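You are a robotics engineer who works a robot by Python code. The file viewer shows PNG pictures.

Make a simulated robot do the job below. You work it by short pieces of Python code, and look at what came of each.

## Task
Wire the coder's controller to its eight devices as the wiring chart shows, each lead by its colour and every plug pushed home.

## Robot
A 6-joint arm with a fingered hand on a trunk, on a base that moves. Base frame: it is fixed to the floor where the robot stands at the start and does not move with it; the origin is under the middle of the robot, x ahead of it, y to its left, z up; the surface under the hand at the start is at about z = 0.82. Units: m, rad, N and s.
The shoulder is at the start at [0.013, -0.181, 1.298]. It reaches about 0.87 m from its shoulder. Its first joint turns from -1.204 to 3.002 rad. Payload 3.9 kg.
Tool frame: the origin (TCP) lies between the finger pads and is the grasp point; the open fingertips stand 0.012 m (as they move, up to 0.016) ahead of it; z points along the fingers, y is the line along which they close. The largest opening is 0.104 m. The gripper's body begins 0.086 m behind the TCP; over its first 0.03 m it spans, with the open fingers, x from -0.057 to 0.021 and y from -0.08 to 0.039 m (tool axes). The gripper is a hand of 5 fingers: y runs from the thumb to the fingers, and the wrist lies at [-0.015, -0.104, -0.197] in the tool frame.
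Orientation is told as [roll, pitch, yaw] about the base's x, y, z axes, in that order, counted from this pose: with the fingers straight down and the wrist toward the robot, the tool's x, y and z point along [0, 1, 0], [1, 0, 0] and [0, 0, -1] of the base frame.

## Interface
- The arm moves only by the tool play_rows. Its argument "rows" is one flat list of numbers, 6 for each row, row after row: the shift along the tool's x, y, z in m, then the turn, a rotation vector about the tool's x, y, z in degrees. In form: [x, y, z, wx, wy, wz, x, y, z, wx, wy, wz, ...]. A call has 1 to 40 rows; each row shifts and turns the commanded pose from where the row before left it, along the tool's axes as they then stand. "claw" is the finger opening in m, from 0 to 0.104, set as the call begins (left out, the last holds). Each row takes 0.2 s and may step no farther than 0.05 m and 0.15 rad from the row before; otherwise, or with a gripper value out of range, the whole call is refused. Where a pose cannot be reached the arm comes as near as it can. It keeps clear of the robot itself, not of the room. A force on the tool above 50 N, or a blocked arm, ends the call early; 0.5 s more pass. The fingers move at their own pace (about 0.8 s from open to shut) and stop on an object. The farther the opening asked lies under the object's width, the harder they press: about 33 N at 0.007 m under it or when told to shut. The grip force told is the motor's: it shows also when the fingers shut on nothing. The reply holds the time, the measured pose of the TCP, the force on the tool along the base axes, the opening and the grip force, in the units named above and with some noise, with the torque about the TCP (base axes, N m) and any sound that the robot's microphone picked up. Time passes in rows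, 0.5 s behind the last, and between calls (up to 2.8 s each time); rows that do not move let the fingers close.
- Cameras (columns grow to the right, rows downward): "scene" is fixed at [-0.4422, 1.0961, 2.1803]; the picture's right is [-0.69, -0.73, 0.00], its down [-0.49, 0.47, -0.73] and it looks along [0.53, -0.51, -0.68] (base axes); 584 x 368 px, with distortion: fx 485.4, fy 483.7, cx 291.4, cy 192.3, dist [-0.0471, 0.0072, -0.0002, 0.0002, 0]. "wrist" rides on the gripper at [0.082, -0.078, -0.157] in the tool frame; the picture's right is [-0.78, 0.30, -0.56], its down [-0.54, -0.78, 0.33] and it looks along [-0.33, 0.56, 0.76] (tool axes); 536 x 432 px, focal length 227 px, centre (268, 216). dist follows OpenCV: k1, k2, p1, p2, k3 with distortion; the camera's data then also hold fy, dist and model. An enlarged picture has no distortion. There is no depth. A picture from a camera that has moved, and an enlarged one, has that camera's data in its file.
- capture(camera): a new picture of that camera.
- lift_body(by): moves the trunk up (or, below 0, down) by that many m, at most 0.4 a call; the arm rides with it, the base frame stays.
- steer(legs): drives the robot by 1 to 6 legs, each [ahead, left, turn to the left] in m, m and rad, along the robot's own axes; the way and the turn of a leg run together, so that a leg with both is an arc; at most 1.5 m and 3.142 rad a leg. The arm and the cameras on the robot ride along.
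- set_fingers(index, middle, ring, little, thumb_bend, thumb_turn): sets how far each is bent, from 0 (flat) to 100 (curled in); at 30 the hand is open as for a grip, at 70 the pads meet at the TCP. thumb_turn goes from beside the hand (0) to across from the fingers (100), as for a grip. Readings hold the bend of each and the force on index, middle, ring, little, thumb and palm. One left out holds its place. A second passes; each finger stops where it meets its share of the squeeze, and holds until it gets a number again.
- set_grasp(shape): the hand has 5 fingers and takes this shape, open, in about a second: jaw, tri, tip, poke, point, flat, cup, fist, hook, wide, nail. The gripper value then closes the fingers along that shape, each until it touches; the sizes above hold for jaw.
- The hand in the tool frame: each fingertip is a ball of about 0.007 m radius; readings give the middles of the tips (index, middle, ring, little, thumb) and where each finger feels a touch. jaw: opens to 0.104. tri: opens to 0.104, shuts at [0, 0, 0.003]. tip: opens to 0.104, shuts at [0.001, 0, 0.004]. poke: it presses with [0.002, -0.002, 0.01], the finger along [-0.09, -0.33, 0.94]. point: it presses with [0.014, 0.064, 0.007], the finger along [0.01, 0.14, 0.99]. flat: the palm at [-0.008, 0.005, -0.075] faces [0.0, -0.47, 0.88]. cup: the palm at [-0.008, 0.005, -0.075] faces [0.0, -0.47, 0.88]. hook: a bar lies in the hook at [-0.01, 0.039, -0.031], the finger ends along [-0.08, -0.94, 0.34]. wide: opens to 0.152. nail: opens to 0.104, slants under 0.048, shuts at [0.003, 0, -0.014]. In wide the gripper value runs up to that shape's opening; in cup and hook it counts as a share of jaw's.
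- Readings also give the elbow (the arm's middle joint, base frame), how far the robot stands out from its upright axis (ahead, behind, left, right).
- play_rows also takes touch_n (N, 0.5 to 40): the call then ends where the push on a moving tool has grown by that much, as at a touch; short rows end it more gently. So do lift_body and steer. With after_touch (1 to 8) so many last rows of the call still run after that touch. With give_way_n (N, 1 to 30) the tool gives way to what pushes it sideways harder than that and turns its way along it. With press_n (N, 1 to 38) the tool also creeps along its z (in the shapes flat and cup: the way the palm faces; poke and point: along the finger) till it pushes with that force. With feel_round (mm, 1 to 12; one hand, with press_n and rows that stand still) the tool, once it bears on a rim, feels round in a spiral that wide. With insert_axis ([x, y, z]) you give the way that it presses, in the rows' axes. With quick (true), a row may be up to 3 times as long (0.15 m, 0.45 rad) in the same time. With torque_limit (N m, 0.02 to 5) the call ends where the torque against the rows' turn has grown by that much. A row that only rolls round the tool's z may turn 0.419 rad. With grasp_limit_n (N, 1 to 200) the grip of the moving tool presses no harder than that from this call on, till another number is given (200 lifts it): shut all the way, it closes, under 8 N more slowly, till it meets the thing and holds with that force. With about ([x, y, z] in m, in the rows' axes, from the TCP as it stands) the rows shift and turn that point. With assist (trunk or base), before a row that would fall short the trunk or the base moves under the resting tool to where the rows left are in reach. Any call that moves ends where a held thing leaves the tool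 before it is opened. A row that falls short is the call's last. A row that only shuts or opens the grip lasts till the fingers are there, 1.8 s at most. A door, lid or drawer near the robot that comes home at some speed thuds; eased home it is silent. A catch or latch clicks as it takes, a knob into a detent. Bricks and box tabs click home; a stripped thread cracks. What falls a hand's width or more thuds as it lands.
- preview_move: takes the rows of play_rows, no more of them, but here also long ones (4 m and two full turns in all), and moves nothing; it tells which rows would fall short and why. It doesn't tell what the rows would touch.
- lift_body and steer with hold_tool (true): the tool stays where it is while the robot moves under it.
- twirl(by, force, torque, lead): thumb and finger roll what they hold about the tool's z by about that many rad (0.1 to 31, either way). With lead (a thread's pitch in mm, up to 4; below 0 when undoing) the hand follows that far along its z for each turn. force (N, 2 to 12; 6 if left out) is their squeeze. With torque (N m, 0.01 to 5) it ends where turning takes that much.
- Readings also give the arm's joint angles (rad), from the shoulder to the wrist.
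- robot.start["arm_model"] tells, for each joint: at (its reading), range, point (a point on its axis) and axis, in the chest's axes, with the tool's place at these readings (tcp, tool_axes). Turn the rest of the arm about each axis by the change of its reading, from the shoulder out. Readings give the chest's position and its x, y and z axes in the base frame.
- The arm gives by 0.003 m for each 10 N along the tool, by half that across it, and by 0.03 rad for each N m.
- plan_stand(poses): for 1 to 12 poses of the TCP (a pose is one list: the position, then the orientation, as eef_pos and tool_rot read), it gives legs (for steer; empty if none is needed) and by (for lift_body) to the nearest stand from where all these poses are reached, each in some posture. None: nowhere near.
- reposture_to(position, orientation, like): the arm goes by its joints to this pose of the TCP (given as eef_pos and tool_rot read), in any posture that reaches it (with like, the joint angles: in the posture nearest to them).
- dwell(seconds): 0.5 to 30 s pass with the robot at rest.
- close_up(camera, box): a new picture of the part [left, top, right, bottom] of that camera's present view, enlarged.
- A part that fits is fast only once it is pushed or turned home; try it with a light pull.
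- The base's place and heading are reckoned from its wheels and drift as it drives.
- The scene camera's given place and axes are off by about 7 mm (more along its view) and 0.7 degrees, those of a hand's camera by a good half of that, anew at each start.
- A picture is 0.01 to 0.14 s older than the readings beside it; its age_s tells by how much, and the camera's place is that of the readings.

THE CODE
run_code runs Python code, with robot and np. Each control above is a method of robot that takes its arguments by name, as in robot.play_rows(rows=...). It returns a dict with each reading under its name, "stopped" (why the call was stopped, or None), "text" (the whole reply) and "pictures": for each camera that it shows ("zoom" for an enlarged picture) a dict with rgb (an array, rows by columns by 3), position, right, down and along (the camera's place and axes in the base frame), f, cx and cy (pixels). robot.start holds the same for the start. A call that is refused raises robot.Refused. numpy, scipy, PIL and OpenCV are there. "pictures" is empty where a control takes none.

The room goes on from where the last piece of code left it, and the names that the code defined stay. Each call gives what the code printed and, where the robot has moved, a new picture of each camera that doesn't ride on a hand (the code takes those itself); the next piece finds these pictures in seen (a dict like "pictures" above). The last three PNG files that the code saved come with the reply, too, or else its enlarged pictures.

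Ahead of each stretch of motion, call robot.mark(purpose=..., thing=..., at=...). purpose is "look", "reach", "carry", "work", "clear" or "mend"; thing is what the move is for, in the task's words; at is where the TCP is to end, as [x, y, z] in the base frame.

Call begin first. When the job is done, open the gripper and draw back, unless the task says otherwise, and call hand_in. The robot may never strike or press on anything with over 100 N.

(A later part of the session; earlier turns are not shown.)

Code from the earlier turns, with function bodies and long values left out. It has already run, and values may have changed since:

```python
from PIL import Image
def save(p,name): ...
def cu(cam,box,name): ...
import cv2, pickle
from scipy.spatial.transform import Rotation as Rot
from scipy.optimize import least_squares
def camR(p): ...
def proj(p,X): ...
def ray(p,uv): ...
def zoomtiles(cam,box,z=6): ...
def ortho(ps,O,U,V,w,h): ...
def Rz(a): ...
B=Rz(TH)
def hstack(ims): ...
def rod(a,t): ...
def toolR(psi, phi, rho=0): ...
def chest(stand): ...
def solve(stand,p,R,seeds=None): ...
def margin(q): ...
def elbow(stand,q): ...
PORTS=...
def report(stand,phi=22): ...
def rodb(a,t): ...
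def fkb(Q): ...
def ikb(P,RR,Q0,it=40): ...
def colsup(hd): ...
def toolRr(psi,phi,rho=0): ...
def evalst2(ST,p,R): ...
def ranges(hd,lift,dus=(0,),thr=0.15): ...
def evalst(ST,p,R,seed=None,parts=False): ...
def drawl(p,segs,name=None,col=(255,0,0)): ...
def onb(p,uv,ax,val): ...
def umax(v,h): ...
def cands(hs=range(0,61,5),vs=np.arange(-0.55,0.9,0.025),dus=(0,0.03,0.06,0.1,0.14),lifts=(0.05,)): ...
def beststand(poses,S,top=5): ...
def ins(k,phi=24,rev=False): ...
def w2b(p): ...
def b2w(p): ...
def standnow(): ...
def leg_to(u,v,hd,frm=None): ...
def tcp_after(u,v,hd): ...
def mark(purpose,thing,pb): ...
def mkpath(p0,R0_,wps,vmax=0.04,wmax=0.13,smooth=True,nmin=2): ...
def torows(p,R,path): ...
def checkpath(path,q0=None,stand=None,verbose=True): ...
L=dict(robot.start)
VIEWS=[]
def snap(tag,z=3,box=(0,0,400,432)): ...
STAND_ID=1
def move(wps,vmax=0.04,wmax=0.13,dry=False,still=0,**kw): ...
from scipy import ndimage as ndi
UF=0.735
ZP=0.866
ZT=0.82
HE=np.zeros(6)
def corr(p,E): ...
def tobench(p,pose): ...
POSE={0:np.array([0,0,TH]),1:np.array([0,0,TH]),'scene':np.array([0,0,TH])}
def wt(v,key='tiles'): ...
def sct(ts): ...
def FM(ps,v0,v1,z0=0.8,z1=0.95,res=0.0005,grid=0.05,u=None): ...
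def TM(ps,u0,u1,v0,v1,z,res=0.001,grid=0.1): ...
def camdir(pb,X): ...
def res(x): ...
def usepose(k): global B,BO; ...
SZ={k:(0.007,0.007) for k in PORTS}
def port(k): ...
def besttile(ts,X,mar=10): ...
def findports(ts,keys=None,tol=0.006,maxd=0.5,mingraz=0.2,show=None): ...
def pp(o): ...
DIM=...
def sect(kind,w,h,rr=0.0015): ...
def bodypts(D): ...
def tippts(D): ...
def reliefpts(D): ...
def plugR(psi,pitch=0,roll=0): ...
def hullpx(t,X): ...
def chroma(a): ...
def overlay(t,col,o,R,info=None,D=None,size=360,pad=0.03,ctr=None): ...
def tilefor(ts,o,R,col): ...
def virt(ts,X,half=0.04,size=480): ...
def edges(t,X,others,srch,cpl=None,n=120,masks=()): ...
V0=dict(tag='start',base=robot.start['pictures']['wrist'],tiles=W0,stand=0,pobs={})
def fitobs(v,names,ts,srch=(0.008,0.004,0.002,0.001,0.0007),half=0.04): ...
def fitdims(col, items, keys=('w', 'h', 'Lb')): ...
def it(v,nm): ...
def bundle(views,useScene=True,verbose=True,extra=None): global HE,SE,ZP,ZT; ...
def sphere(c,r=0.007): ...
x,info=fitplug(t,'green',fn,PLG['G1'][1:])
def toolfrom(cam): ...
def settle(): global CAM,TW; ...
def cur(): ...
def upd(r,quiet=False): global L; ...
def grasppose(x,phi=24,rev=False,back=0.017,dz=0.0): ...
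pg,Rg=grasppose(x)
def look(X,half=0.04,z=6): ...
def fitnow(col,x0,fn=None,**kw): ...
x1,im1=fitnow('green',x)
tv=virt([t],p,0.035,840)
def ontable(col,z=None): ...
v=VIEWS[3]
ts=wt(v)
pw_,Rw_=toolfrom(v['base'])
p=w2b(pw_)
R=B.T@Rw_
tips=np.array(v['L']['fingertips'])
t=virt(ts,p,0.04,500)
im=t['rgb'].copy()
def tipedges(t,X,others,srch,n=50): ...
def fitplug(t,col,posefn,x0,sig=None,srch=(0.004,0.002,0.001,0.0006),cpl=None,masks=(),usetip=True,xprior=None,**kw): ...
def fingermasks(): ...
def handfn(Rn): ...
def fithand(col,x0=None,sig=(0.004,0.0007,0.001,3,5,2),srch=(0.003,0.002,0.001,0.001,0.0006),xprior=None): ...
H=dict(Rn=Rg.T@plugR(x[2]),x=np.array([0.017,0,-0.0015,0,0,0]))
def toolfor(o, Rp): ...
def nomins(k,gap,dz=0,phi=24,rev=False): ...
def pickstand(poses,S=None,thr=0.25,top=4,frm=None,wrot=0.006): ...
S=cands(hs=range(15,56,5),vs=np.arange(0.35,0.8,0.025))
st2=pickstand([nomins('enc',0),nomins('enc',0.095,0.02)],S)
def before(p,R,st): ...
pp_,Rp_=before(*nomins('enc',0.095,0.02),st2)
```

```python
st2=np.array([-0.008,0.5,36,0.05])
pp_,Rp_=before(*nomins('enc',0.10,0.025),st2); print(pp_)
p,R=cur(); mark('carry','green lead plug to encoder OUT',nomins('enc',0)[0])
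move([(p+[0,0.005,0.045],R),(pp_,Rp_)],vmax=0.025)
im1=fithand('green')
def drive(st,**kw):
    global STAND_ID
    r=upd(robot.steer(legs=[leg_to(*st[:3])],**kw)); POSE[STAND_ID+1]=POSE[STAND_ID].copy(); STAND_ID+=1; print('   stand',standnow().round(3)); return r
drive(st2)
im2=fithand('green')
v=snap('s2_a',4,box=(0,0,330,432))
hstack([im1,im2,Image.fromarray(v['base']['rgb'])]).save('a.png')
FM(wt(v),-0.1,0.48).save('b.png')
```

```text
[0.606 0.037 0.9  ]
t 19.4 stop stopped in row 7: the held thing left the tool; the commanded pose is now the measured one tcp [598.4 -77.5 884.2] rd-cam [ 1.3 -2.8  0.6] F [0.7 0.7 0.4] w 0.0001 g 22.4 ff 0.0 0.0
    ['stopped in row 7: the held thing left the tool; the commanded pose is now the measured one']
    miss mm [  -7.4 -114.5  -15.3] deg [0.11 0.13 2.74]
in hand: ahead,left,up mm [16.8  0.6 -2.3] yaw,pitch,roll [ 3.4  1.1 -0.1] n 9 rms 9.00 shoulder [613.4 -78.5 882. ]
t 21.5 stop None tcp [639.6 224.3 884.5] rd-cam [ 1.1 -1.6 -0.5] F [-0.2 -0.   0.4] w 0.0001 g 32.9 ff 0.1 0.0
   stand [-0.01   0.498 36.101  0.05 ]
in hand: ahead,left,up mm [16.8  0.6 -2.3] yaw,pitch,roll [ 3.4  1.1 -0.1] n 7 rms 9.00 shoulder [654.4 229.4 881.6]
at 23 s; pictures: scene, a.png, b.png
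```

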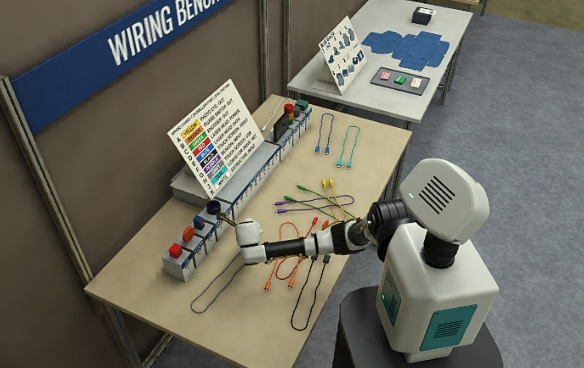

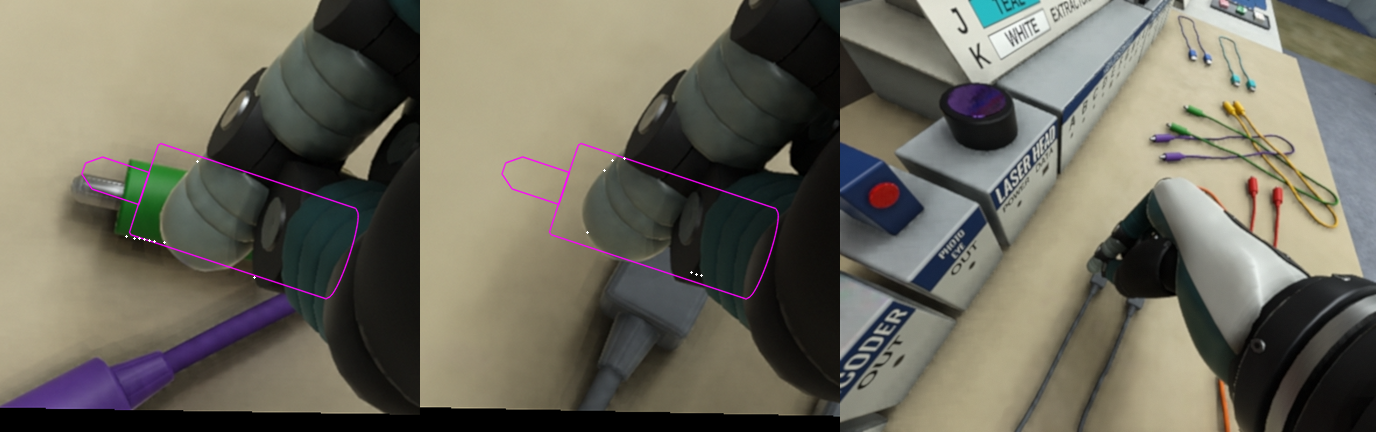

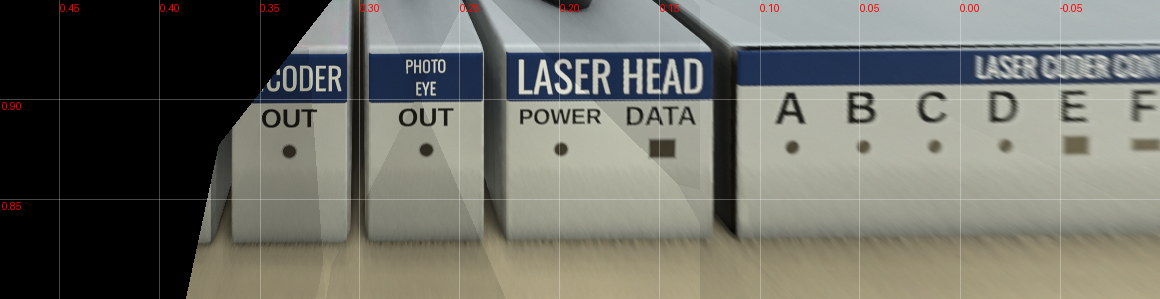

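```python
class Stop(Exception): pass
def move(wps,vmax=0.04,wmax=0.13,dry=False,still=0,**kw):
    p,R=cur(); path=mkpath(p,R,wps,vmax,wmax); rows=torows(p,R,path)+[0.]*6*still
    mg,we,ez,q=checkpath(path,verbose=dry)
    pv=robot.preview_move(rows=rows)
    if dry: print(pv['text'].split('\n')[0]); return
    if we>0.002 or ez<0.885 or 'every row is in reach' not in pv['text']: 
        print('NOT MOVED',mg,we,ez,pv['text']); raise Stop('path')
    r=upd(robot.play_rows(rows=rows,**kw)); pc,Rc=cur()
    print('    miss mm',np.round((pc-wps[-1][0])*1000,1),'deg',np.round(np.degrees(Rot.from_matrix(Rc@wps[-1][1].T).as_rotvec()),2),'margin %.2f'%mg)
    if r['stopped'] and not ('touch_n' in kw and 'as was asked' in r['stopped']): raise Stop(r['stopped'])
    return r
def drive(st,**kw):
    global STAND_ID
    r=upd(robot.steer(legs=[leg_to(*st[:3])],**kw)); POSE[STAND_ID+1]=POSE[STAND_ID].copy(); STAND_ID+=1; print('   stand',standnow().round(3))
    if r['stopped']: raise Stop(r['stopped'])
    return r
def blobs(ts,v0,v1,res=0.0004):
    im=ortho(ts,[UF,v1,ZP+0.04],[0,-res,0],[0,0,-res],int((v1-v0)/res),200); g=im.astype(float).mean(2); ok=g>0
    bg=ndi.maximum_filter(ndi.uniform_filter(g,9),45); lab,n=ndi.label((g<0.62*bg)&ok); out=[]
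    for i,sl in enumerate(ndi.find_objects(lab)):
        m=lab[sl]==i+1; h_,w_=np.array(m.shape)*res
        if 0.004<w_<0.02 and 0.0035<h_<0.013 and m.mean()>0.68:
            ii,jj=np.nonzero(m); out.append((v1-(sl[1].start+jj.mean())*res,ZP+0.04-(sl[0].start+ii.mean())*res,w_,h_))
    return out
def localize(v,coarse=True,verbose=True):
    sid=v['stand']; ts=wt(v); o=ts[0]['position']
    if coarse:
        bl=blobs(ts,o[1]-0.45,o[1]+0.15); D=[camdir(ts[0],[UF,b[0],b[1]]) for b in bl]
        # rays in the bench frame; grid search over a small planar correction
        rays=np.array(D)@camR(ts[0]); best=(-1,None); ks=list(PORTS); pv=np.array([PORTS[k] for k in ks]); sw=np.array([SZ[k] for k in ks]); bw=np.array(bl)[:,2:]
        typ=(np.abs(bw[:,None]-sw[None]).max(2)<0.003)
        for a in np.radians(np.arange(-4,4.01,0.2)):
            rr=rays@Rz(a).T
            for du in np.arange(-0.03,0.0301,0.001):
                tt=(UF-o[0]-du)/rr[:,0]; vv=o[1]+tt*rr[:,1]; zz=o[2]+tt*rr[:,2]; wz=np.exp(-((zz-ZP)/0.002)**2)
                if wz.sum()<best[0]: continue
                dvs=np.arange(-0.03,0.0301,0.001); sc=(np.exp(-((vv[None,:,None]+dvs[:,None,None]-pv[None,None])/0.003)**2)*typ[None]).max(2)@wz
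                j=sc.argmax(); s_=sc[j]-0.1*(a/0.04)**2-0.1*(du/0.02)**2-0.1*(dvs[j]/0.02)**2
                if s_>best[0]: best=(s_,(a,du,dvs[j]))
        a,du,dv=best[1]; th=POSE[sid][2]-a; ow=corr(v['tiles'][0],HE)['position']; POSE[sid]=np.r_[(ow-Rz(th)@(o+[du,dv,0]))[:2],th]
        if verbose: print('coarse score %.1f of %d: yaw %.1f du %.0f dv %.0f'%(best[0],len(bl),np.degrees(a),du*1000,dv*1000))
    v['obs']=findports(wt(v),tol=0.004)
    vs=[q for q in VIEWS if q['stand']==sid and q.get('obs')]; x0=POSE[sid].copy()
    def res(x):
        r=[]
        for q in vs:
            pb=tobench(corr(q['base'],HE),x); Rc=camR(pb)
            for k,ob in q['obs'].items():
                c=Rc@(port(k)-pb['position']); d=np.linalg.norm(c); r.append((c/d-ob[0])*d/(0.0001+0.0004*d)*(1 if q is v else 0.5))
        return np.concatenate(r+[[(x[2]-x0[2])/0.01]])
    so=least_squares(res,x0,loss='soft_l1',x_scale='jac'); POSE[sid]=so.x; usepose(STAND_ID)
    v['obs']=findports(wt(v),tol=0.004)
    if verbose: print('located; stand',standnow().round(3),'resid dv,dz mm',{k:tuple(np.round(np.array(x[1][:2])*1000,1).tolist()) for k,x in v['obs'].items()})
localize(VIEWS[-1])
def scenetiles(box=(150,90,380,345),z=5): return sct(zoomtiles('scene',box,z))
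SN=scenetiles(); TM(SN,0.27,0.8,-0.5,0.45,0.826).save('a.png')
TM(wt(VIEWS[-1]),0.4,0.75,-0.3,0.1,0.827,res=0.0005,grid=0.05).save('b.png')
```

```text
coarse score 9.0 of 11: yaw -0.2 du -2 dv 0
located; stand [-0.011  0.501 35.897  0.05 ] resid dv,dz mm {'enc': (0.1, -0.2), 'photo': (0.3, 0.1), 'power': (0.2, -0.1), 'data': (0.0, -0.1), 'A': (0.0, -0.0), 'B': (-0.0, -0.1), 'C': (-0.1, -0.1), 'D': (-0.0, -0.1), 'E': (0.1, -0.1)}
at 26 s; pictures: a.png, b.png
```

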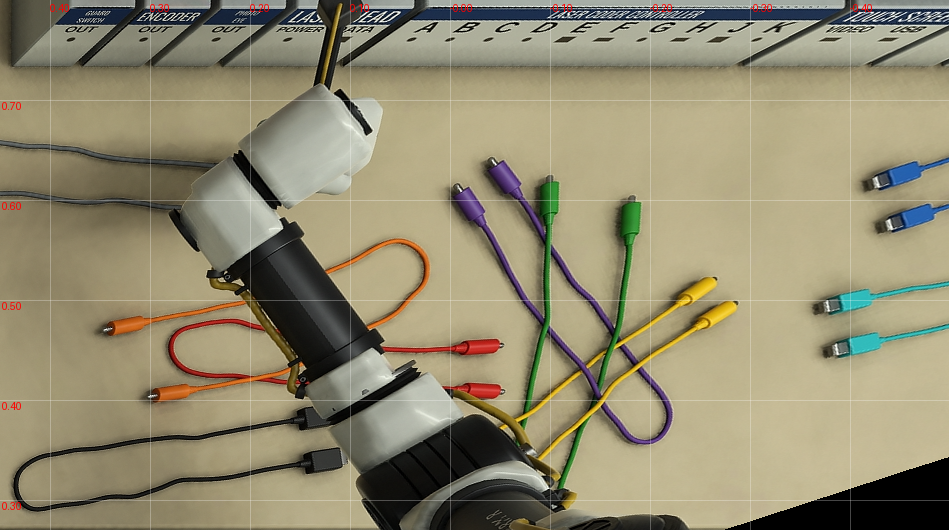

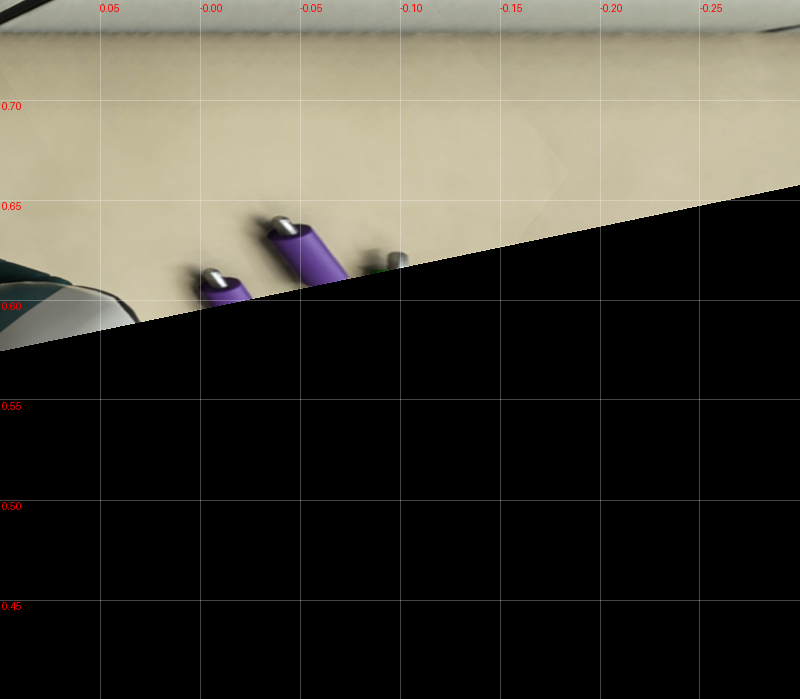

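```python
fn=ontable('green'); x0=[0.615,-0.099,0]; t=virt(SN,fn(x0)[0],0.06); xg,info=fitplug(t,'green',fn,x0,srch=(0.006,0.003,0.002,0.001),usetip=False); print(xg,info['rms'])
for ph in (12,18,24): print(ph,evalst2([standnow()],*grasppose(xg,ph))[0],evalst2([standnow()],*nomins('enc',0,phi=ph))[0])
mark('mend','green lead plug',grasppose(xg)[0])
r=upd(robot.set_grasp(shape='nail')); print(r['fingertips'],r['bend'])
r=move([([0.60,0.06,0.90],toolR(0,22)),([0.582,-0.097,0.865],toolR(0,20))],claw=0.024); print(r['fingertips'],r['bend'])
p,R=cur(); tv=virt([look(p,z=4)],p,0.045,840); im=tv['rgb'].copy(); tips=np.array(L['fingertips'])
for k in (0,4): cv2.polylines(im,[np.int32(hullpx(tv,sphere(p+R@tips[k])))],True,(255,0,0),1)
Image.fromarray(im).save('a.png')
c=proj(sct([seen['scene']])[0],p); pz=cu('scene',[c[0]-25,c[1]-25,c[0]+25,c[1]+12],'b.png')
```

```text
[ 0.616 -0.098 -0.065] 0.16821491233832267
12 [-1.] [0.067]
18 [-1.] [0.279]
24 [0.107] [0.402]
t 26.7 stop None tcp [638.2 224.5 884.1] rd-cam [ 0.5 -2.1  0. ] F [0.  0.1 0.6] w 0.097 g 0.0 ff 0.1 0.0
[[0.0016, 0.0503, 0.0046], [-0.0096, -0.0045, -0.0466], [-0.025, -0.0069, -0.0551], [-0.0351, -0.0076, -0.0614], [0.0005, -0.057, 0.0022]] [35.0, 93.0, 95.0, 96.0, 32.0, 97.0]
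t 30.1 stop None tcp [580.7 -96.  866.5] rd-cam [ 1.6 -2.9 -0.2] F [ 0.1  0.1 -0.9] w 0.025 g 0.1 ff 0.0 0.0
    miss mm [-1.3  1.   1.5] deg [-0.01 -0.09  0.02] margin 0.32
[[0.0036, 0.0186, -0.0143], [-0.0096, -0.0045, -0.0466], [-0.025, -0.0069, -0.0551], [-0.0351, -0.0076, -0.0614], [0.0023, -0.0199, -0.0152]] [71.0, 93.0, 95.0, 96.0, 50.0, 100.0]
at 30 s; pictures: scene, a.png, b.png
```

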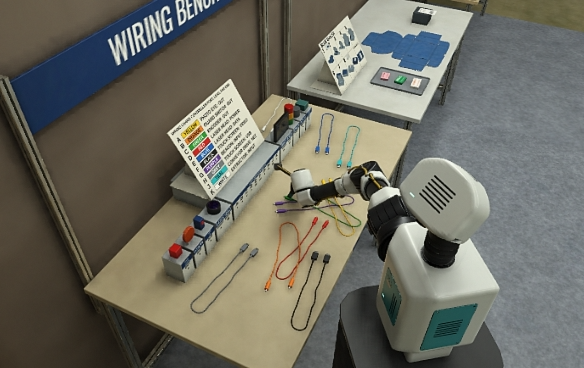

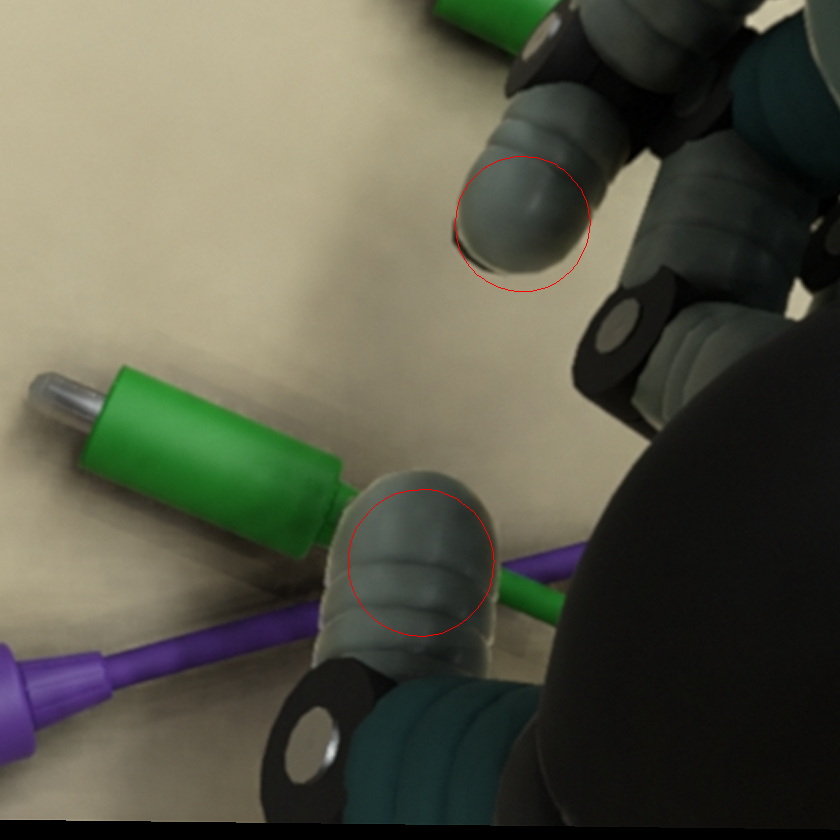

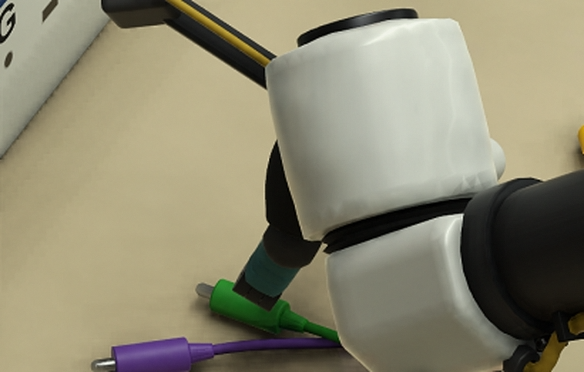

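```python
x1,im1=fitnow('green',xg,usetip=False)
NAILVIEW=dict(t=look(cur()[0],z=4),tool=cur(),tips=np.array(L['fingertips']))
r=upd(robot.set_grasp(shape='tip'))
pg,Rg=grasppose(x1,24,back=0.016); left=plugR(x1[2])[:,1]
pg=pg-0.002*left
move([(pg+[0,0,0.022],Rg),(pg+[0,0,0.012],Rg)],claw=0.023,vmax=0.015,still=2)
p,R=cur(); tv=virt([look(p,z=5)],p,0.035,700); im=tv['rgb'].copy(); tips=np.array(L['fingertips']); print(tips[[0,4]])
for k in (0,4): cv2.polylines(im,[np.int32(hullpx(tv,sphere(p+R@tips[k])))],True,(255,0,0),1)
for sgn in (-1,1): cv2.polylines(im,[np.int32(hullpx(tv,sphere(p+R@tips[0 if sgn<0 else 4]-[0,0,p[2]-pg[2]])))],True,(0,0,255),1)
hstack([Image.fromarray(im),im1]).save('a.png')
```

```text
fit [ 0.614 -0.096 -0.16 ] n 100 rms 0.14
t 31.0 stop None tcp [581.  -95.7 866.6] rd-cam [ 1.6 -3.  -0.3] F [ 0.2  0.5 -0.6] w 0.0956 g 0.1 ff 0.0 0.0
t 32.8 stop None tcp [597.3 -99.6 844.5] rd-cam [ 1.7 -1.6 -1.5] F [ 0.2  0.5 -0.5] w 0.0275 g 0.1 ff 0.1 0.1
    ['mean force: [-0.08, -0.1, -0.12]']
    miss mm [ 0.3 -1.2  1.2] deg [-0.02  0.19 -0.05] margin 0.68
[[ 0.001  0.014  0.003]
 [ 0.    -0.022  0.002]]
at 33 s; pictures: scene, a.png
```

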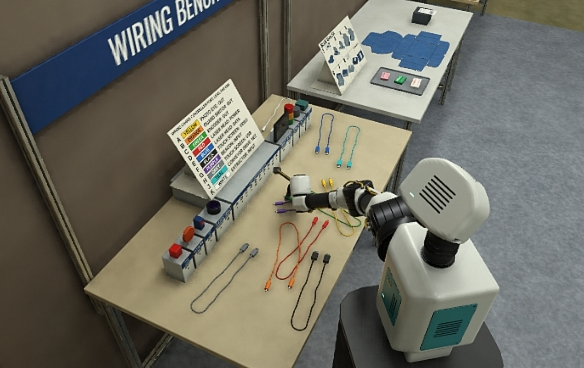

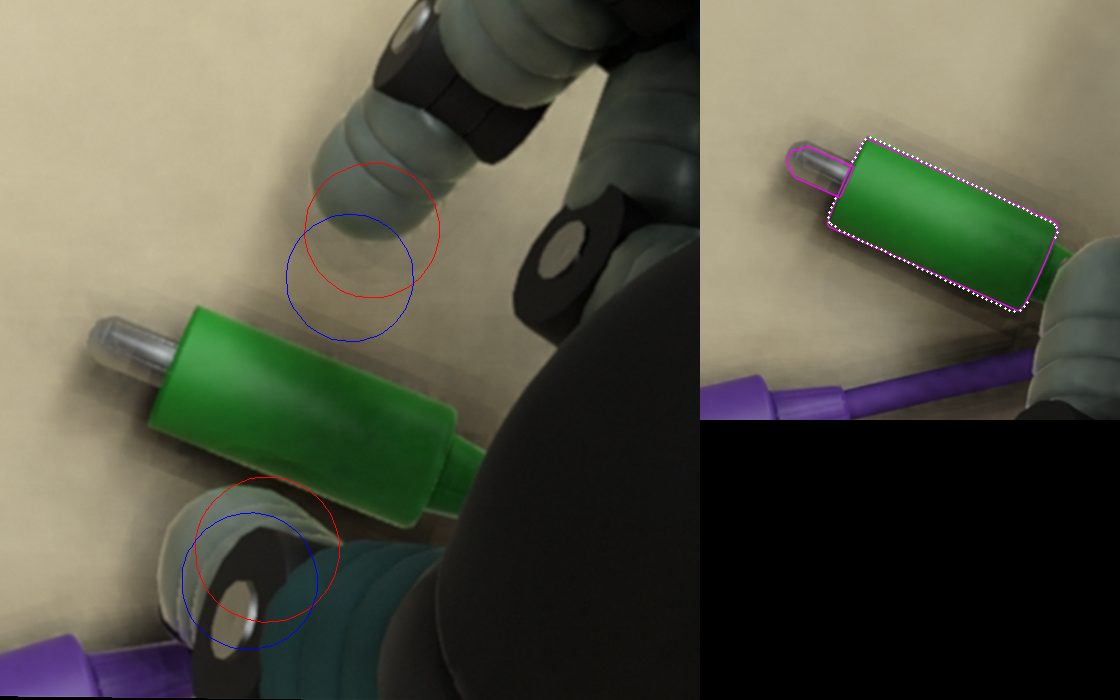

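```python
TM_=np.array([0.0005,0.0012,0.0035])
pg,Rg=grasppose(x1,24,back=0.016); a=plugR(x1[2])[:,0]
move([(pg+0.014*a+[0,0,0.012],Rg),(pg+0.014*a+[0,0,0.001],Rg),(pg+[0,0,0.001],Rg)],vmax=0.004)
def press(n,F,axis_b,**kw):
    p,R=cur(); return upd(robot.play_rows(rows=[0.]*6*n,press_n=F,insert_axis=[float(q) for q in R.T@np.array(axis_b,float)],**kw))
r=press(4,3,[0,0,-1]); p,R=cur(); print('tips z',[(p+R@np.array(L['fingertips'][k]))[2] for k in (0,4)],L['fingertips'],L['finger forces'])
x2,im2=fitnow('green',x1,usetip=False)
tv=virt([look(p,z=5)],p,0.035,700); hstack([Image.fromarray(tv['rgb']),im2]).save('a.png')
```

```text
t 35.7 stop None tcp [598.5 -95.  831.9] rd-cam [ 0.3 -1.7  0.7] F [1.5 0.5 2.5] w 0.0251 g 0.0 ff 0.0 2.9
    ['touch: [-, -, -, -, [-0.0054, -0.0202, 0.0113]]']
    miss mm [ 2.4 -0.2  0.1] deg [ 0.31 -0.29 -0.  ] margin 0.48
t 36.6 stop None tcp [597.4 -95.  833. ] rd-cam [ 1.6 -2.7 -0.2] F [ 0.7 -0.3  2.6] w 0.0224 g 0.1 ff 0.0 3.2
    ['mean force: [0.89, 0.37, 3.09]', 'touch: [-, -, -, -, [-0.0069, -0.0208, 0.0118]]']
tips z [np.float64(0.8293514071292469), np.float64(0.8304653305519311)] [[-0.0006, 0.018, 0.0037], [-0.0088, -0.0037, -0.0465], [-0.0247, -0.0071, -0.0561], [-0.0351, -0.0076, -0.0614], [0.0002, -0.0192, 0.003]] [0.0, 0.1, 0.0, 0.0, 3.2, 0.0]
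fit [ 0.614 -0.098 -0.668] n 90 rms 0.26
at 37 s; pictures: scene, a.png
```

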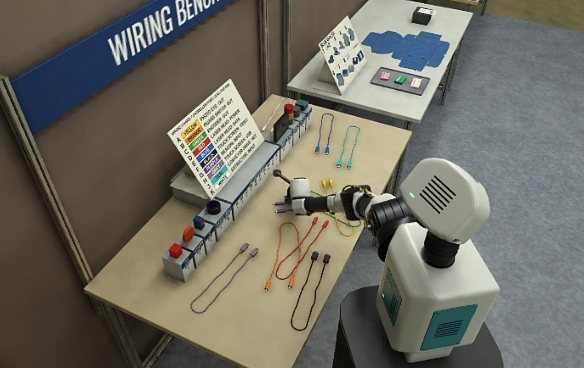

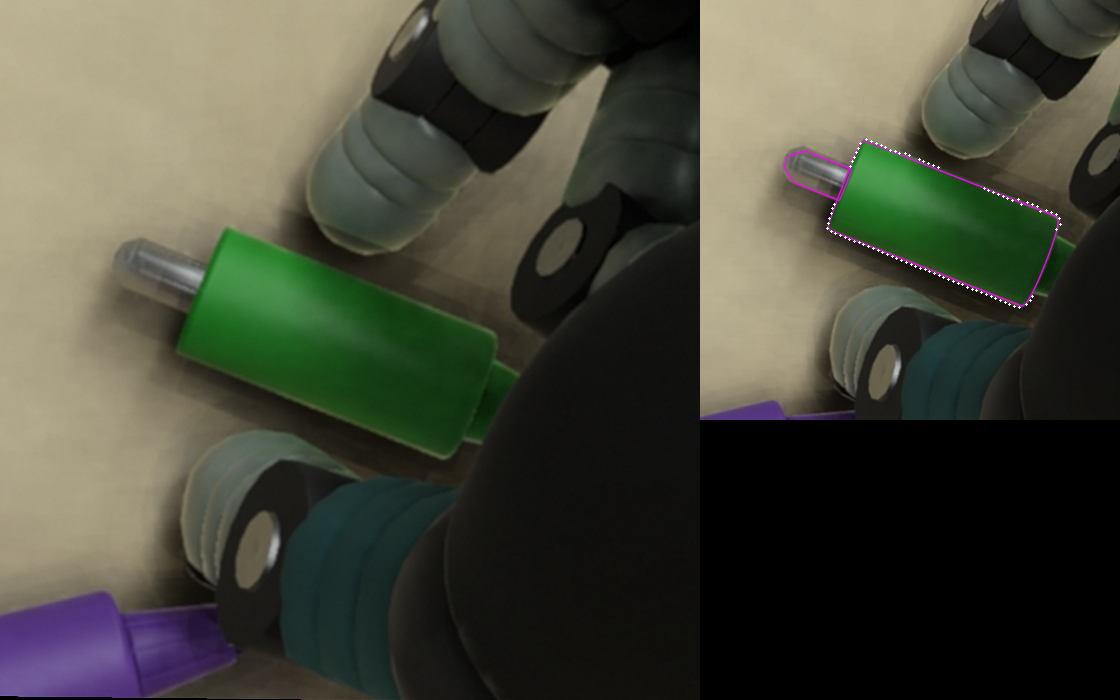

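```python
p,R=cur(); th=p+R@np.array([-0.007,-0.02,0.012]); a=plugR(x1[2])[:,0]; Rr=rod(a,np.radians(5))
move([(th+Rr@(p-th)+[0,-0.002,0.0005],Rr@R)],vmax=0.004)
r=press(3,3,[0,0,-1]); p,R=cur(); print('tips z',[(p+R@np.array(L['fingertips'][k]))[2] for k in (0,4)],L['finger forces'])
r=press(6,3,[0,0,-1],claw=0.0,grasp_limit_n=8); p,R=cur(); print('tips',[(p+R@np.array(L['fingertips'][k])) for k in (0,4)],np.array(L['fingertips'])[[0,4]]*1000)
H=dict(Rn=R.T@plugR(x1[2]),x=np.array([0.016,0,-0.0015,0,0,0])); im1=fithand('green'); im1.save('a.png')
```

```text
t 37.7 stop None tcp [597.1 -98.2 832.6] rd-cam [ 2.2 -1.9 -0.3] F [0.8 0.6 5.7] w 0.0222 g 0.1 ff 5.2 0.0
    ['touch: [[-0.005, 0.0173, 0.0106], -, -, -, -]']
    miss mm [-0.3 -0.1  0.8] deg [-0.54  0.05  0.17] margin 0.59
t 38.8 stop None tcp [597.6 -99.  833.7] rd-cam [ 1.9 -1.   1.1] F [-0.3  2.5  4.4] w 0.0197 g 0.1 ff 5.2 0.0
    ['mean force: [-0.56, 1.41, 5.15]', 'touch: [[-0.0052, 0.0182, 0.0119], -, -, -, -]']
tips z [np.float64(0.828287010871947), np.float64(0.8329383304195637)] [5.2, 0.0, 0.0, 0.0, 0.0, 0.1]
t 41.3 stop None tcp [596.8 -97.9 831.4] rd-cam [ 2.2 -1.7  1.5] F [-0.4 -0.8  4.1] w 0.0101 g 8.4 ff 8.2 7.2
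    ['mean force: [-0.12, -0.19, 3.31]', 'touch: [[-0.0004, 0.0067, 0.0057], -, -, -, [-0.0004, -0.0082, 0.0044]]']
tips [array([ 0.599, -0.107,  0.828]), array([ 0.597, -0.085,  0.83 ])] [[  1.3   9.5   3.5]
 [ -0.6 -13.1   2.7]]
in hand: ahead,left,up mm [15.  -0.7 -1.2] yaw,pitch,roll [ 1.8  1.7 -0.2] n 45 rms 0.21 shoulder [613.4 -96.2 828.1]
at 41 s; pictures: scene, a.png
```

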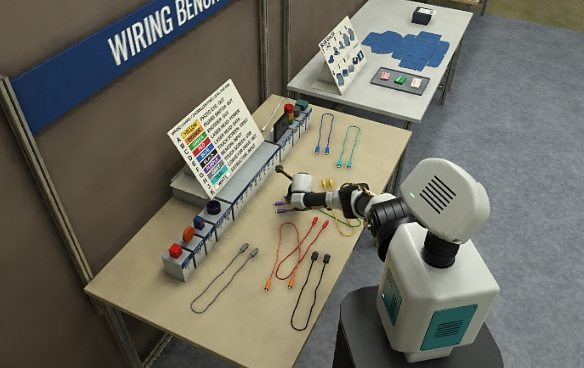

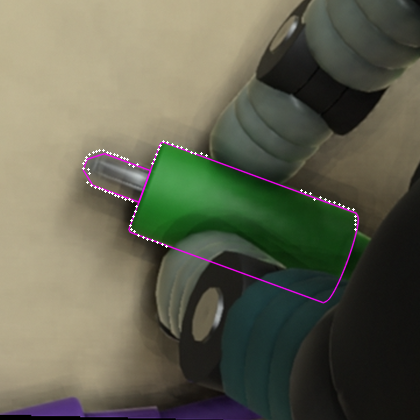

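```python
p,R=cur(); mark('carry','green lead plug to encoder OUT',nomins('enc',0)[0])
r=move([(p+[0,0,0.03],R)],vmax=0.008); print(np.array(L['fingertips'])[[0,4]]*1000)
im1=fithand('green'); im1.save('a.png')
```

```text
t 43.0 stop None tcp [597.4 -98.5 861.2] rd-cam [-0.  -1.   1.3] F [ 0.1  0.2 -0.5] w 0.009 g 3.4 ff 2.8 2.5
    ['touch: [[-0.0003, 0.0057, 0.0054], -, -, -, [-0.0005, -0.008, 0.0052]]']
    miss mm [ 0.6 -0.6 -0.2] deg [-0.01 -0.03 -0.1 ] margin 0.60
[[  1.3   9.5   3.5]
 [ -0.6 -13.1   2.7]]
in hand: ahead,left,up mm [15.  -0.6 -1.9] yaw,pitch,roll [1.9 1.9 0.1] n 46 rms 0.20 shoulder [614.1 -96.6 857.4]
at 43 s; pictures: scene, a.png
```

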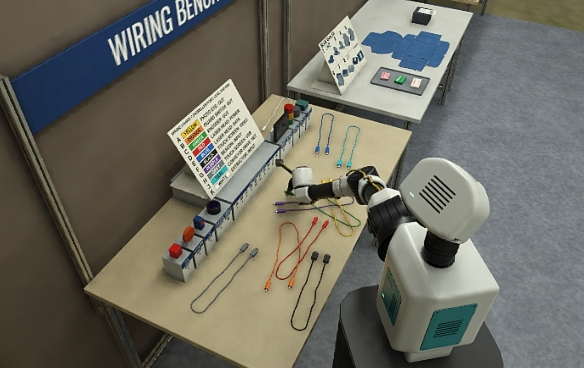

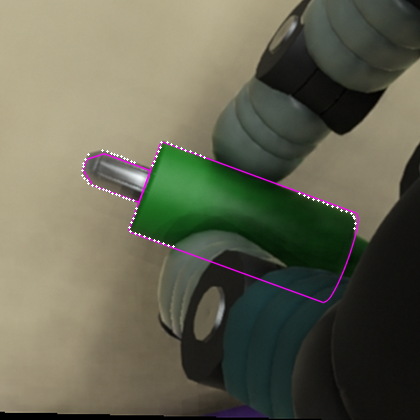

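```python
settle(); xa=H['x'].copy(); im1=fithand('green',xprior=xa)
r=upd(robot.dwell(seconds=0.5)); print(np.array(L['fingertips'])[[0,4]]*1000,r['bend'])
im2=fithand('green',xprior=xa); hstack([im1,im2]).save('a.png')
```

```text
in hand: ahead,left,up mm [15.  -0.6 -1.9] yaw,pitch,roll [1.9 1.9 0.1] n 46 rms 0.19 shoulder [614.1 -96.6 857.4]
t 43.7 stop None tcp [597.3 -98.5 861.3] rd-cam [ 0.1 -1.1  1.2] F [-0.5 -0.4 -0.1] w 0.009 g 3.8 ff 2.8 2.5
    ['mean force: [-0.2, -0.44, 0.11]', 'touch: [[0.0, 0.0047, 0.0053], -, -, -, [-0.0006, -0.0073, 0.0046]]']
[[  1.3   9.5   3.5]
 [ -0.6 -13.1   2.7]] [66.0, 98.0, 100.0, 100.0, 65.0, 100.0]
in hand: ahead,left,up mm [15.  -0.6 -1.9] yaw,pitch,roll [1.9 1.9 0. ] n 46 rms 0.21 shoulder [614.  -96.7 857.4]
at 44 s; pictures: scene, a.png
```

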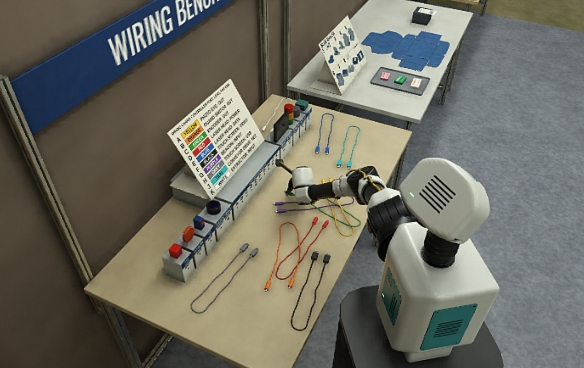

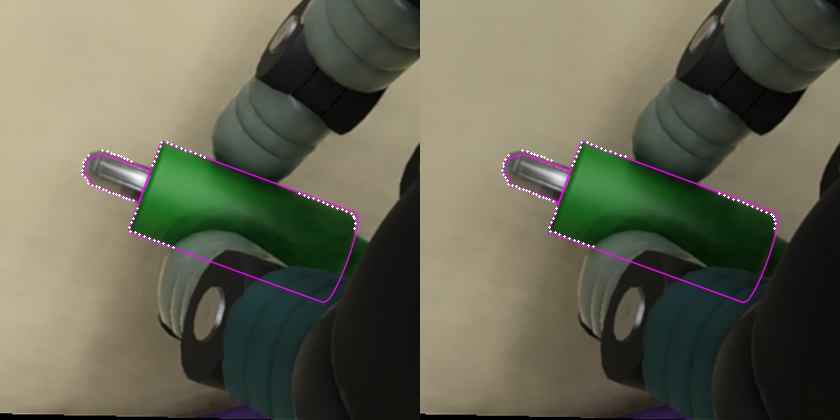

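```python
def preins(k,gap,dz=0.0,roll=None):
    Rp=plugR(0,0,0)
    p,R=cur(); Rh=R@H['R']
    # keep the plug's present roll for round plugs
    if DIM[H['col']]['kind']=='round': Rp=plugR(0,0,H.get('roll',0) if roll is None else roll)
    return toolfor(port(k)+[-gap-DIM[H['col']]['Lt'],0,dz],Rp)
p,R=cur(); pi_,Ri=preins('enc',0.085,0.012); print(pi_)
move([(p+[0.0,0.06,0.03],R),(pi_+[-0.01,-0.1,0.01],Ri),(pi_,Ri)],vmax=0.028)
xa=H['x'].copy(); im1=fithand('green',xprior=xa)
v=snap('s2_b',5,box=(0,0,330,432)); localize(v,coarse=False)
hstack([im1,Image.fromarray(v['base']['rgb'])]).save('a.png')
SN=scenetiles(); TM(SN,0.27,0.8,-0.5,0.45,0.826).save('b.png')
```

```text
[0.624 0.335 0.887]
t 45.7 stop stopped in row 9: the held thing left the tool; the commanded pose is now the measured one tcp [604.4  63.9 894.3] rd-cam [ 0.1 -1.2 -0.4] F [-0.   0.2  0.9] w 0.0 g 0.5 ff 0.0 0.1
    ['stopped in row 9: the held thing left the tool; the commanded pose is now the measured one']
    miss mm [ -20.1 -270.7    7.3] deg [ 0.22 -1.46  1.  ] margin 0.19
Traceback (most recent call last):
  File "code45", line 8, in <module>
    move([(p+[0.0,0.06,0.03],R),(pi_+[-0.01,-0.1,0.01],Ri),(pi_,Ri)],vmax=0.028)
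    ~~~~^^^^^^^^^^^^^^^^^^^^^^^^^^^^^^^^^^^^^^^^^^^^^^^^^^^^^^^^^^^^^^^^^^^^^^^^
  File "code38", line 11, in move
    if r['stopped'] and not ('touch_n' in kw and 'as was asked' in r['stopped']): raise Stop(r['stopped'])
                                                                                  ^^^^^^^^^^^^^^^^^^^^^^^^
Stop: stopped in row 9: the held thing left the tool; the commanded pose is now the measured one
at 46 s; pictures: scene
```

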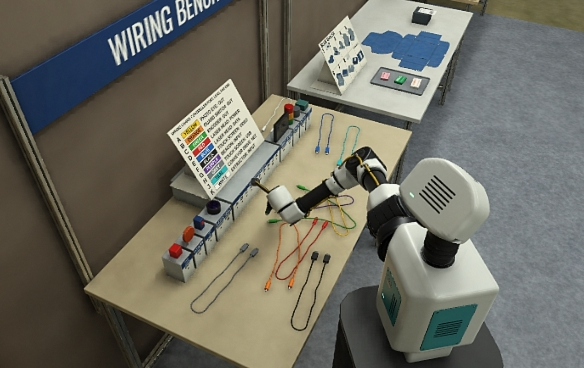

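```python
SN=scenetiles(); TM(SN,0.27,0.8,-0.5,0.45,0.826).save('a.png')
v=snap('s2_b',4,box=(0,0,400,432)); localize(v,coarse=False); save(v['base'],'b.png'); print(L['text'])
```

```text
located; stand [-0.012  0.5   36.018  0.049] resid dv,dz mm {'power': (0.6, 0.5), 'data': (0.4, 0.5), 'A': (0.0, 0.4), 'B': (-0.1, 0.3), 'C': (-0.2, 0.3), 'D': (-0.2, 0.3), 'E': (-0.2, 0.3), 'F': (-0.3, 0.2), 'G': (-0.4, 0.1), 'H': (-0.4, 0.1), 'J': (-0.3, 0.1), 'K': (-0.2, 0.1)}
time_s: 45.7
eef_pos: [0.5434, 0.2743, 0.8939]
tool_rot: [0.413, 0.085, -1.191]
force: [-0.1, 0.2, 0.9]
ft_torque: [0.03, 0.0, -0.02]
gripper_width: 0.0
grasp_force: 0.5
shape: tip
bend: [69.0, 93.0, 95.0, 96.0, 70.0, 100.0]
finger forces: [0.0, 0.1, 0.1, 0.1, 0.1, 0.0]
fingertips: [[0.001, 0.0052, 0.0043], [-0.0086, -0.0049, -0.0477], [-0.025, -0.0072, -0.0556], [-0.0355, -0.009, -0.0622], [0.0002, -0.008, 0.003]]
joint angles: [-0.691, 1.258, 0.0, 1.52, 0.497, -1.063, 2.779]
elbow: [0.2157, 0.1616, 1.2497]
joints allow a turn about the tool's z of: [1.396, -0.698]
trunk travel left (down, up): [-0.45, 0.008]
robot x, y, heading: [-0.1929, 0.4436, 1.019]
stands out: [0.284, 0.296, 0.284, 0.744]
chest position: [-0.2008, 0.4158, 1.3468]
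chest axes: [[0.5221, 0.8529, 0.0005], [-0.8529, 0.522, 0.0049], [0.0039, -0.003, 1.0]]
stopped in row 9: the held thing left the tool; the commanded pose is now the measured one
at 46 s; pictures: a.png, b.png
```

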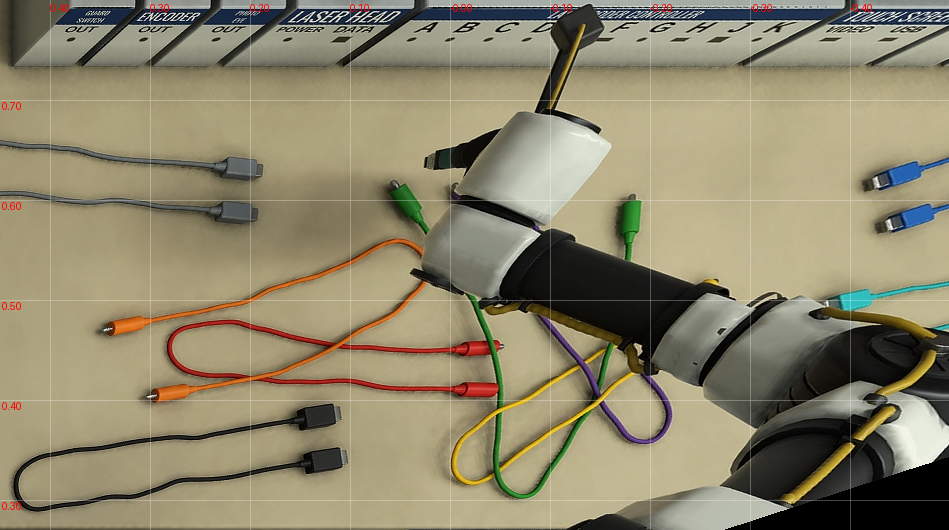

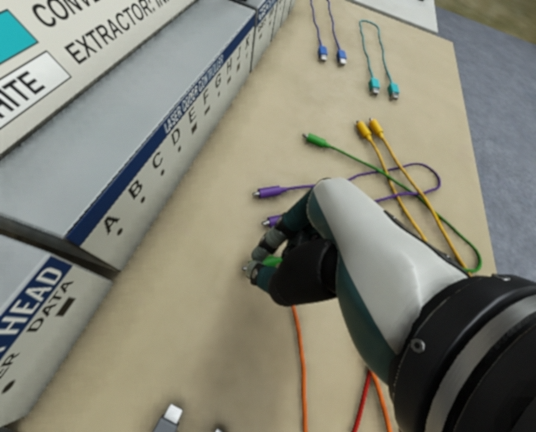

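```python
pt_,Rt_=NAILVIEW['tool']; tv=virt([NAILVIEW['t']],pt_,0.045,840)
def toolpt(tv,uv,xval,pt_,Rt_):
    o=Rt_.T@(tv['position']-pt_); d=Rt_.T@ray(tv,uv); return (o+d*(xval-o[0])/d[0])*1000
print('mid DIP',toolpt(tv,(618,324),-0.002,pt_,Rt_),'idx DIP',toolpt(tv,(540,40),0.0125,pt_,Rt_),'thumb IP',toolpt(tv,(311,745),0.0115,pt_,Rt_))
print('idx tip',toolpt(tv,(524,207),0.0036,pt_,Rt_),'thumb tip',toolpt(tv,(417,548),0.0023,pt_,Rt_),'idx nail',toolpt(tv,(456,240),0.009,pt_,Rt_))
fn=ontable('green'); x0=[0.611,0.054,35]; t=virt(SN,fn(x0)[0],0.06); xg,info=fitplug(t,'green',fn,x0,srch=(0.006,0.003,0.002,0.001),usetip=False); print(xg,info['rms'])
NT=np.array([0.003,0.0006,-0.0145])
def nailpose(x,phi=15,back=0.017,h=0.009,rho=0):
    R=toolR(x[2],phi,rho); a=plugR(x[2])[:,0]; return np.array([x[0],x[1],0.82+h])-back*a-R@NT,R
def nailins(k,gap=0,phi=15,rho=0,dz=0):
    R=toolR(0,phi,rho); return port(k)+[-gap-0.017,0,dz+0.001]-R@NT,R
for ph in (10,15,20): print(ph,evalst2([standnow()],*nailpose(xg,ph))[0],evalst2([standnow()],*nailins('enc',0,ph))[0],evalst2([standnow()],*nailins('enc',0.09,ph))[0])
overlay(t,'green',*fn(xg),info).save('a.png')
```

```text
mid DIP [ -2.      5.979 -29.045] idx DIP [ 12.5    33.526 -21.501] thumb IP [ 11.5   -42.63  -24.442]
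idx tip [  3.6    21.078 -13.343] thumb tip [  2.3   -18.138 -13.473] idx nail [  9.     14.107 -11.888]
[ 0.612  0.054 34.329] 0.20401461648188035
10 [0.507] [-1.] [0.354]
15 [0.464] [-0.016] [0.325]
20 [0.394] [0.169] [0.299]
at 46 s; pictures: a.png
```

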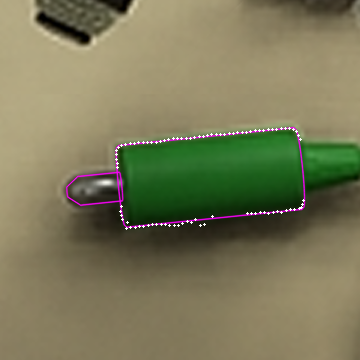

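```python
pg,Rg=nailpose(xg,20,0.019); a=plugR(xg[2])[:,0]
mark('mend','green lead plug',pg)
r=upd(robot.set_grasp(shape='nail'))
r=move([(pg-0.012*a+[0,0,0.035],Rg)],claw=0.026)
def fingermasks():
    p,R=cur(); tp=np.array(L['fingertips']); th=tp[4]
    if L['shape']=='nail': return [sphere(p+R@(tp[0]+[0,0.002,0.001]),0.0075),np.vstack([sphere(p+R@(th+[0,0.002,0.001]),0.0088),sphere(p+R@(th+[0,-0.023,-0.01]),0.012)]),np.vstack([sphere(p+R@[0,-0.033,-0.055],0.016),sphere(p+R@[0,-0.04,-0.09],0.021)])]
    return [sphere(p+R@tp[0],0.0075),np.vstack([sphere(p+R@th,0.009),sphere(p+R@(th+[0,-0.008,-0.02]),0.012),sphere(p+R@(th+[0,-0.014,-0.045]),0.013)]),np.vstack([sphere(p+R@[0,-0.03,-0.055],0.016),sphere(p+R@[0,-0.04,-0.09],0.021)])]
def fitnow(col,x0,fn=None,**kw):
    fn=ontable(col) if fn is None else fn; o,R=fn(x0); t=look(o+R@[-0.01,0,0]); t=virt([t],o+R@[-0.01,0,0],0.035,420)
    kw.setdefault('usetip',False)
    x,info=fitplug(t,col,fn,x0,masks=fingermasks(),**kw); o,R=fn(x)
    print('fit',np.round(x[:2]*1000,1),x[2:].round(1),'n',info['n'],'rms %.2f'%info['rms'])
    if info['n']<25: raise Stop('fit')
    return x,overlay(t,col,o,R,info,size=420)
x1,im1=fitnow('green',xg)
pg,Rg=nailpose(x1,20,0.019)
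move([(pg+[0,0,0.018],Rg),(pg+[0,0,0.005],Rg)],vmax=0.012)
r=press(4,3,[0,0,-1]); p,R=cur(); print('tips z',[(p+R@np.array(L['fingertips'][k]))[2] for k in (0,4)],L['finger forces'],np.array(L['fingertips'])[[0,4]]*1000)
x2,im2=fitnow('green',x1); hstack([im1,im2]).save('a.png')
```

```text
t 46.6 stop None tcp [603.8  64.6 894.5] rd-cam [ 0.1 -1.3 -0.3] F [-0.1 -0.2  0.4] w 0.0975 g 0.0 ff 0.0 0.0
t 48.7 stop None tcp [583.5  37.8 848.2] rd-cam [ 2.8 -2.1  1. ] F [ 0.  -0.2  1.1] w 0.0269 g 0.1 ff 0.0 0.0
    miss mm [-4.  -0.6 -1.1] deg [-0.03  0.18  0.05] margin 0.28
fit [609.1  56.1] [34.3] n 95 rms 0.08
t 50.8 stop None tcp [598.7  46.7 821. ] rd-cam [ 0.3 -2.2  1.3] F [ 0.5  0.4 -0.5] w 0.0269 g 0.1 ff 0.0 0.0
    miss mm [ 3.8 -0.4  1.7] deg [-0.35  0.   -0.07] margin 0.39
t 52.1 stop None tcp [598.6  45.4 816.8] rd-cam [ 2.5 -1.4  0.4] F [-0.3  0.1  0.6] w 0.0269 g 0.1 ff 0.1 0.0
    ['mean force: [0.34, 0.3, 0.03]']
tips z [np.float64(0.8308166682070117), np.float64(0.8310503265560862)] [0.1, 0.1, 0.0, 0.0, 0.0, 0.0] [[  3.2  20.3 -13.7]
 [  1.6 -20.9 -14.7]]
fit [609.9  55.2] [35.4] n 78 rms 0.15
at 52 s; pictures: scene, a.png
```

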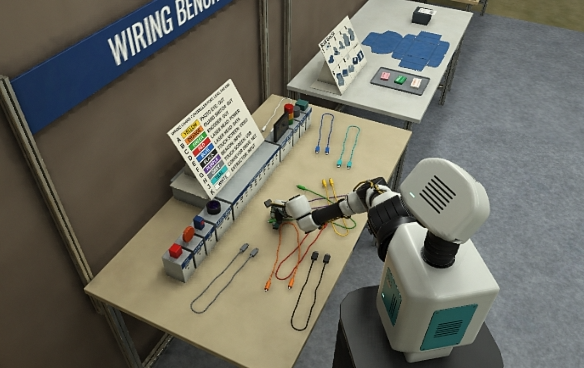

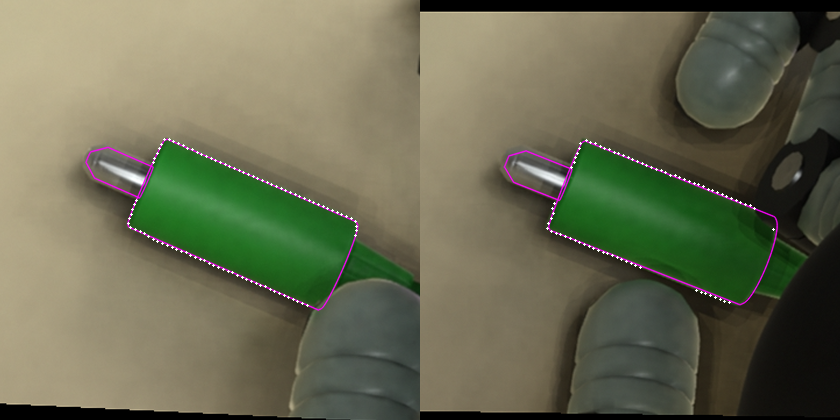

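```python
r=press(4,3,[0,0,-1]); p,R=cur(); print('tips z',[(p+R@np.array(L['fingertips'][k]))[2] for k in (0,4)],L['finger forces'])
r=press(7,3,[0,0,-1],claw=0.0,grasp_limit_n=5); p,R=cur(); print('tips',[(p+R@np.array(L['fingertips'][k])) for k in (0,4)],np.array(L['fingertips'])[[0,4]]*1000,L['finger forces'])
def handfn(Rn):
    p,R=cur(); mid=H['mid']
    def fn(x):
        Rp=Rn@plugR(x[3],x[4],x[5]); return p+R@(mid+Rp@np.array([x[0],x[1],x[2]])),R@Rp
    return fn,mid
def starthold(x):
    global H
    p,R=cur(); o,Rp=ontable('green')(x); mid=np.array(L['fingertips'])[[0,4]].mean(0)+[0.0005,0.0015,0]; d=Rp.T@(o-(p+R@mid))
    H=dict(Rn=R.T@Rp,mid=mid,x=np.array([d[0],0,d[2],0,0,0])); print('start',(d*1000).round(1))
starthold(x2); im1=fithand('green'); im1.save('a.png')
```

```text
t 53.1 stop None tcp [598.3  44.3 813.7] rd-cam [ 1.6 -0.1  0.7] F [-1.1 -0.3  2.3] w 0.027 g 0.1 ff 0.0 2.6
    ['mean force: [-0.35, 0.04, 0.37]', 'touch: [-, -, -, -, [-0.0017, -0.0236, -0.008]]']
tips z [np.float64(0.8277492075316001), np.float64(0.8279314554945685)] [0.0, 0.0, 0.1, 0.1, 2.6, 0.0]
t 55.1 stop None tcp [598.9  45.5 814.2] rd-cam [ 0.7 -0.9 -1.8] F [-0.7 -0.4  3.4] w 0.0096 g 5.1 ff 6.9 6.0
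    ['mean force: [-0.47, 0.02, 2.65]', 'touch: [[0.0042, 0.0086, -0.0118], -, -, -, [0.0035, -0.0082, -0.0145]]']
tips [array([0.605, 0.036, 0.829]), array([0.589, 0.055, 0.83 ])] [[  4.5  11.  -13.8]
 [  2.4 -13.  -15.9]] [6.9, 0.1, 0.0, 0.0, 6.0, 0.1]
start [16.   1.9 -2.3]
in hand: ahead,left,up mm [17.2 -0.2 -1.8] yaw,pitch,roll [-0.3 -0.3 -0. ] n 56 rms 0.15 shoulder [612.1  54.1 827.6]
at 55 s; pictures: scene, a.png
```

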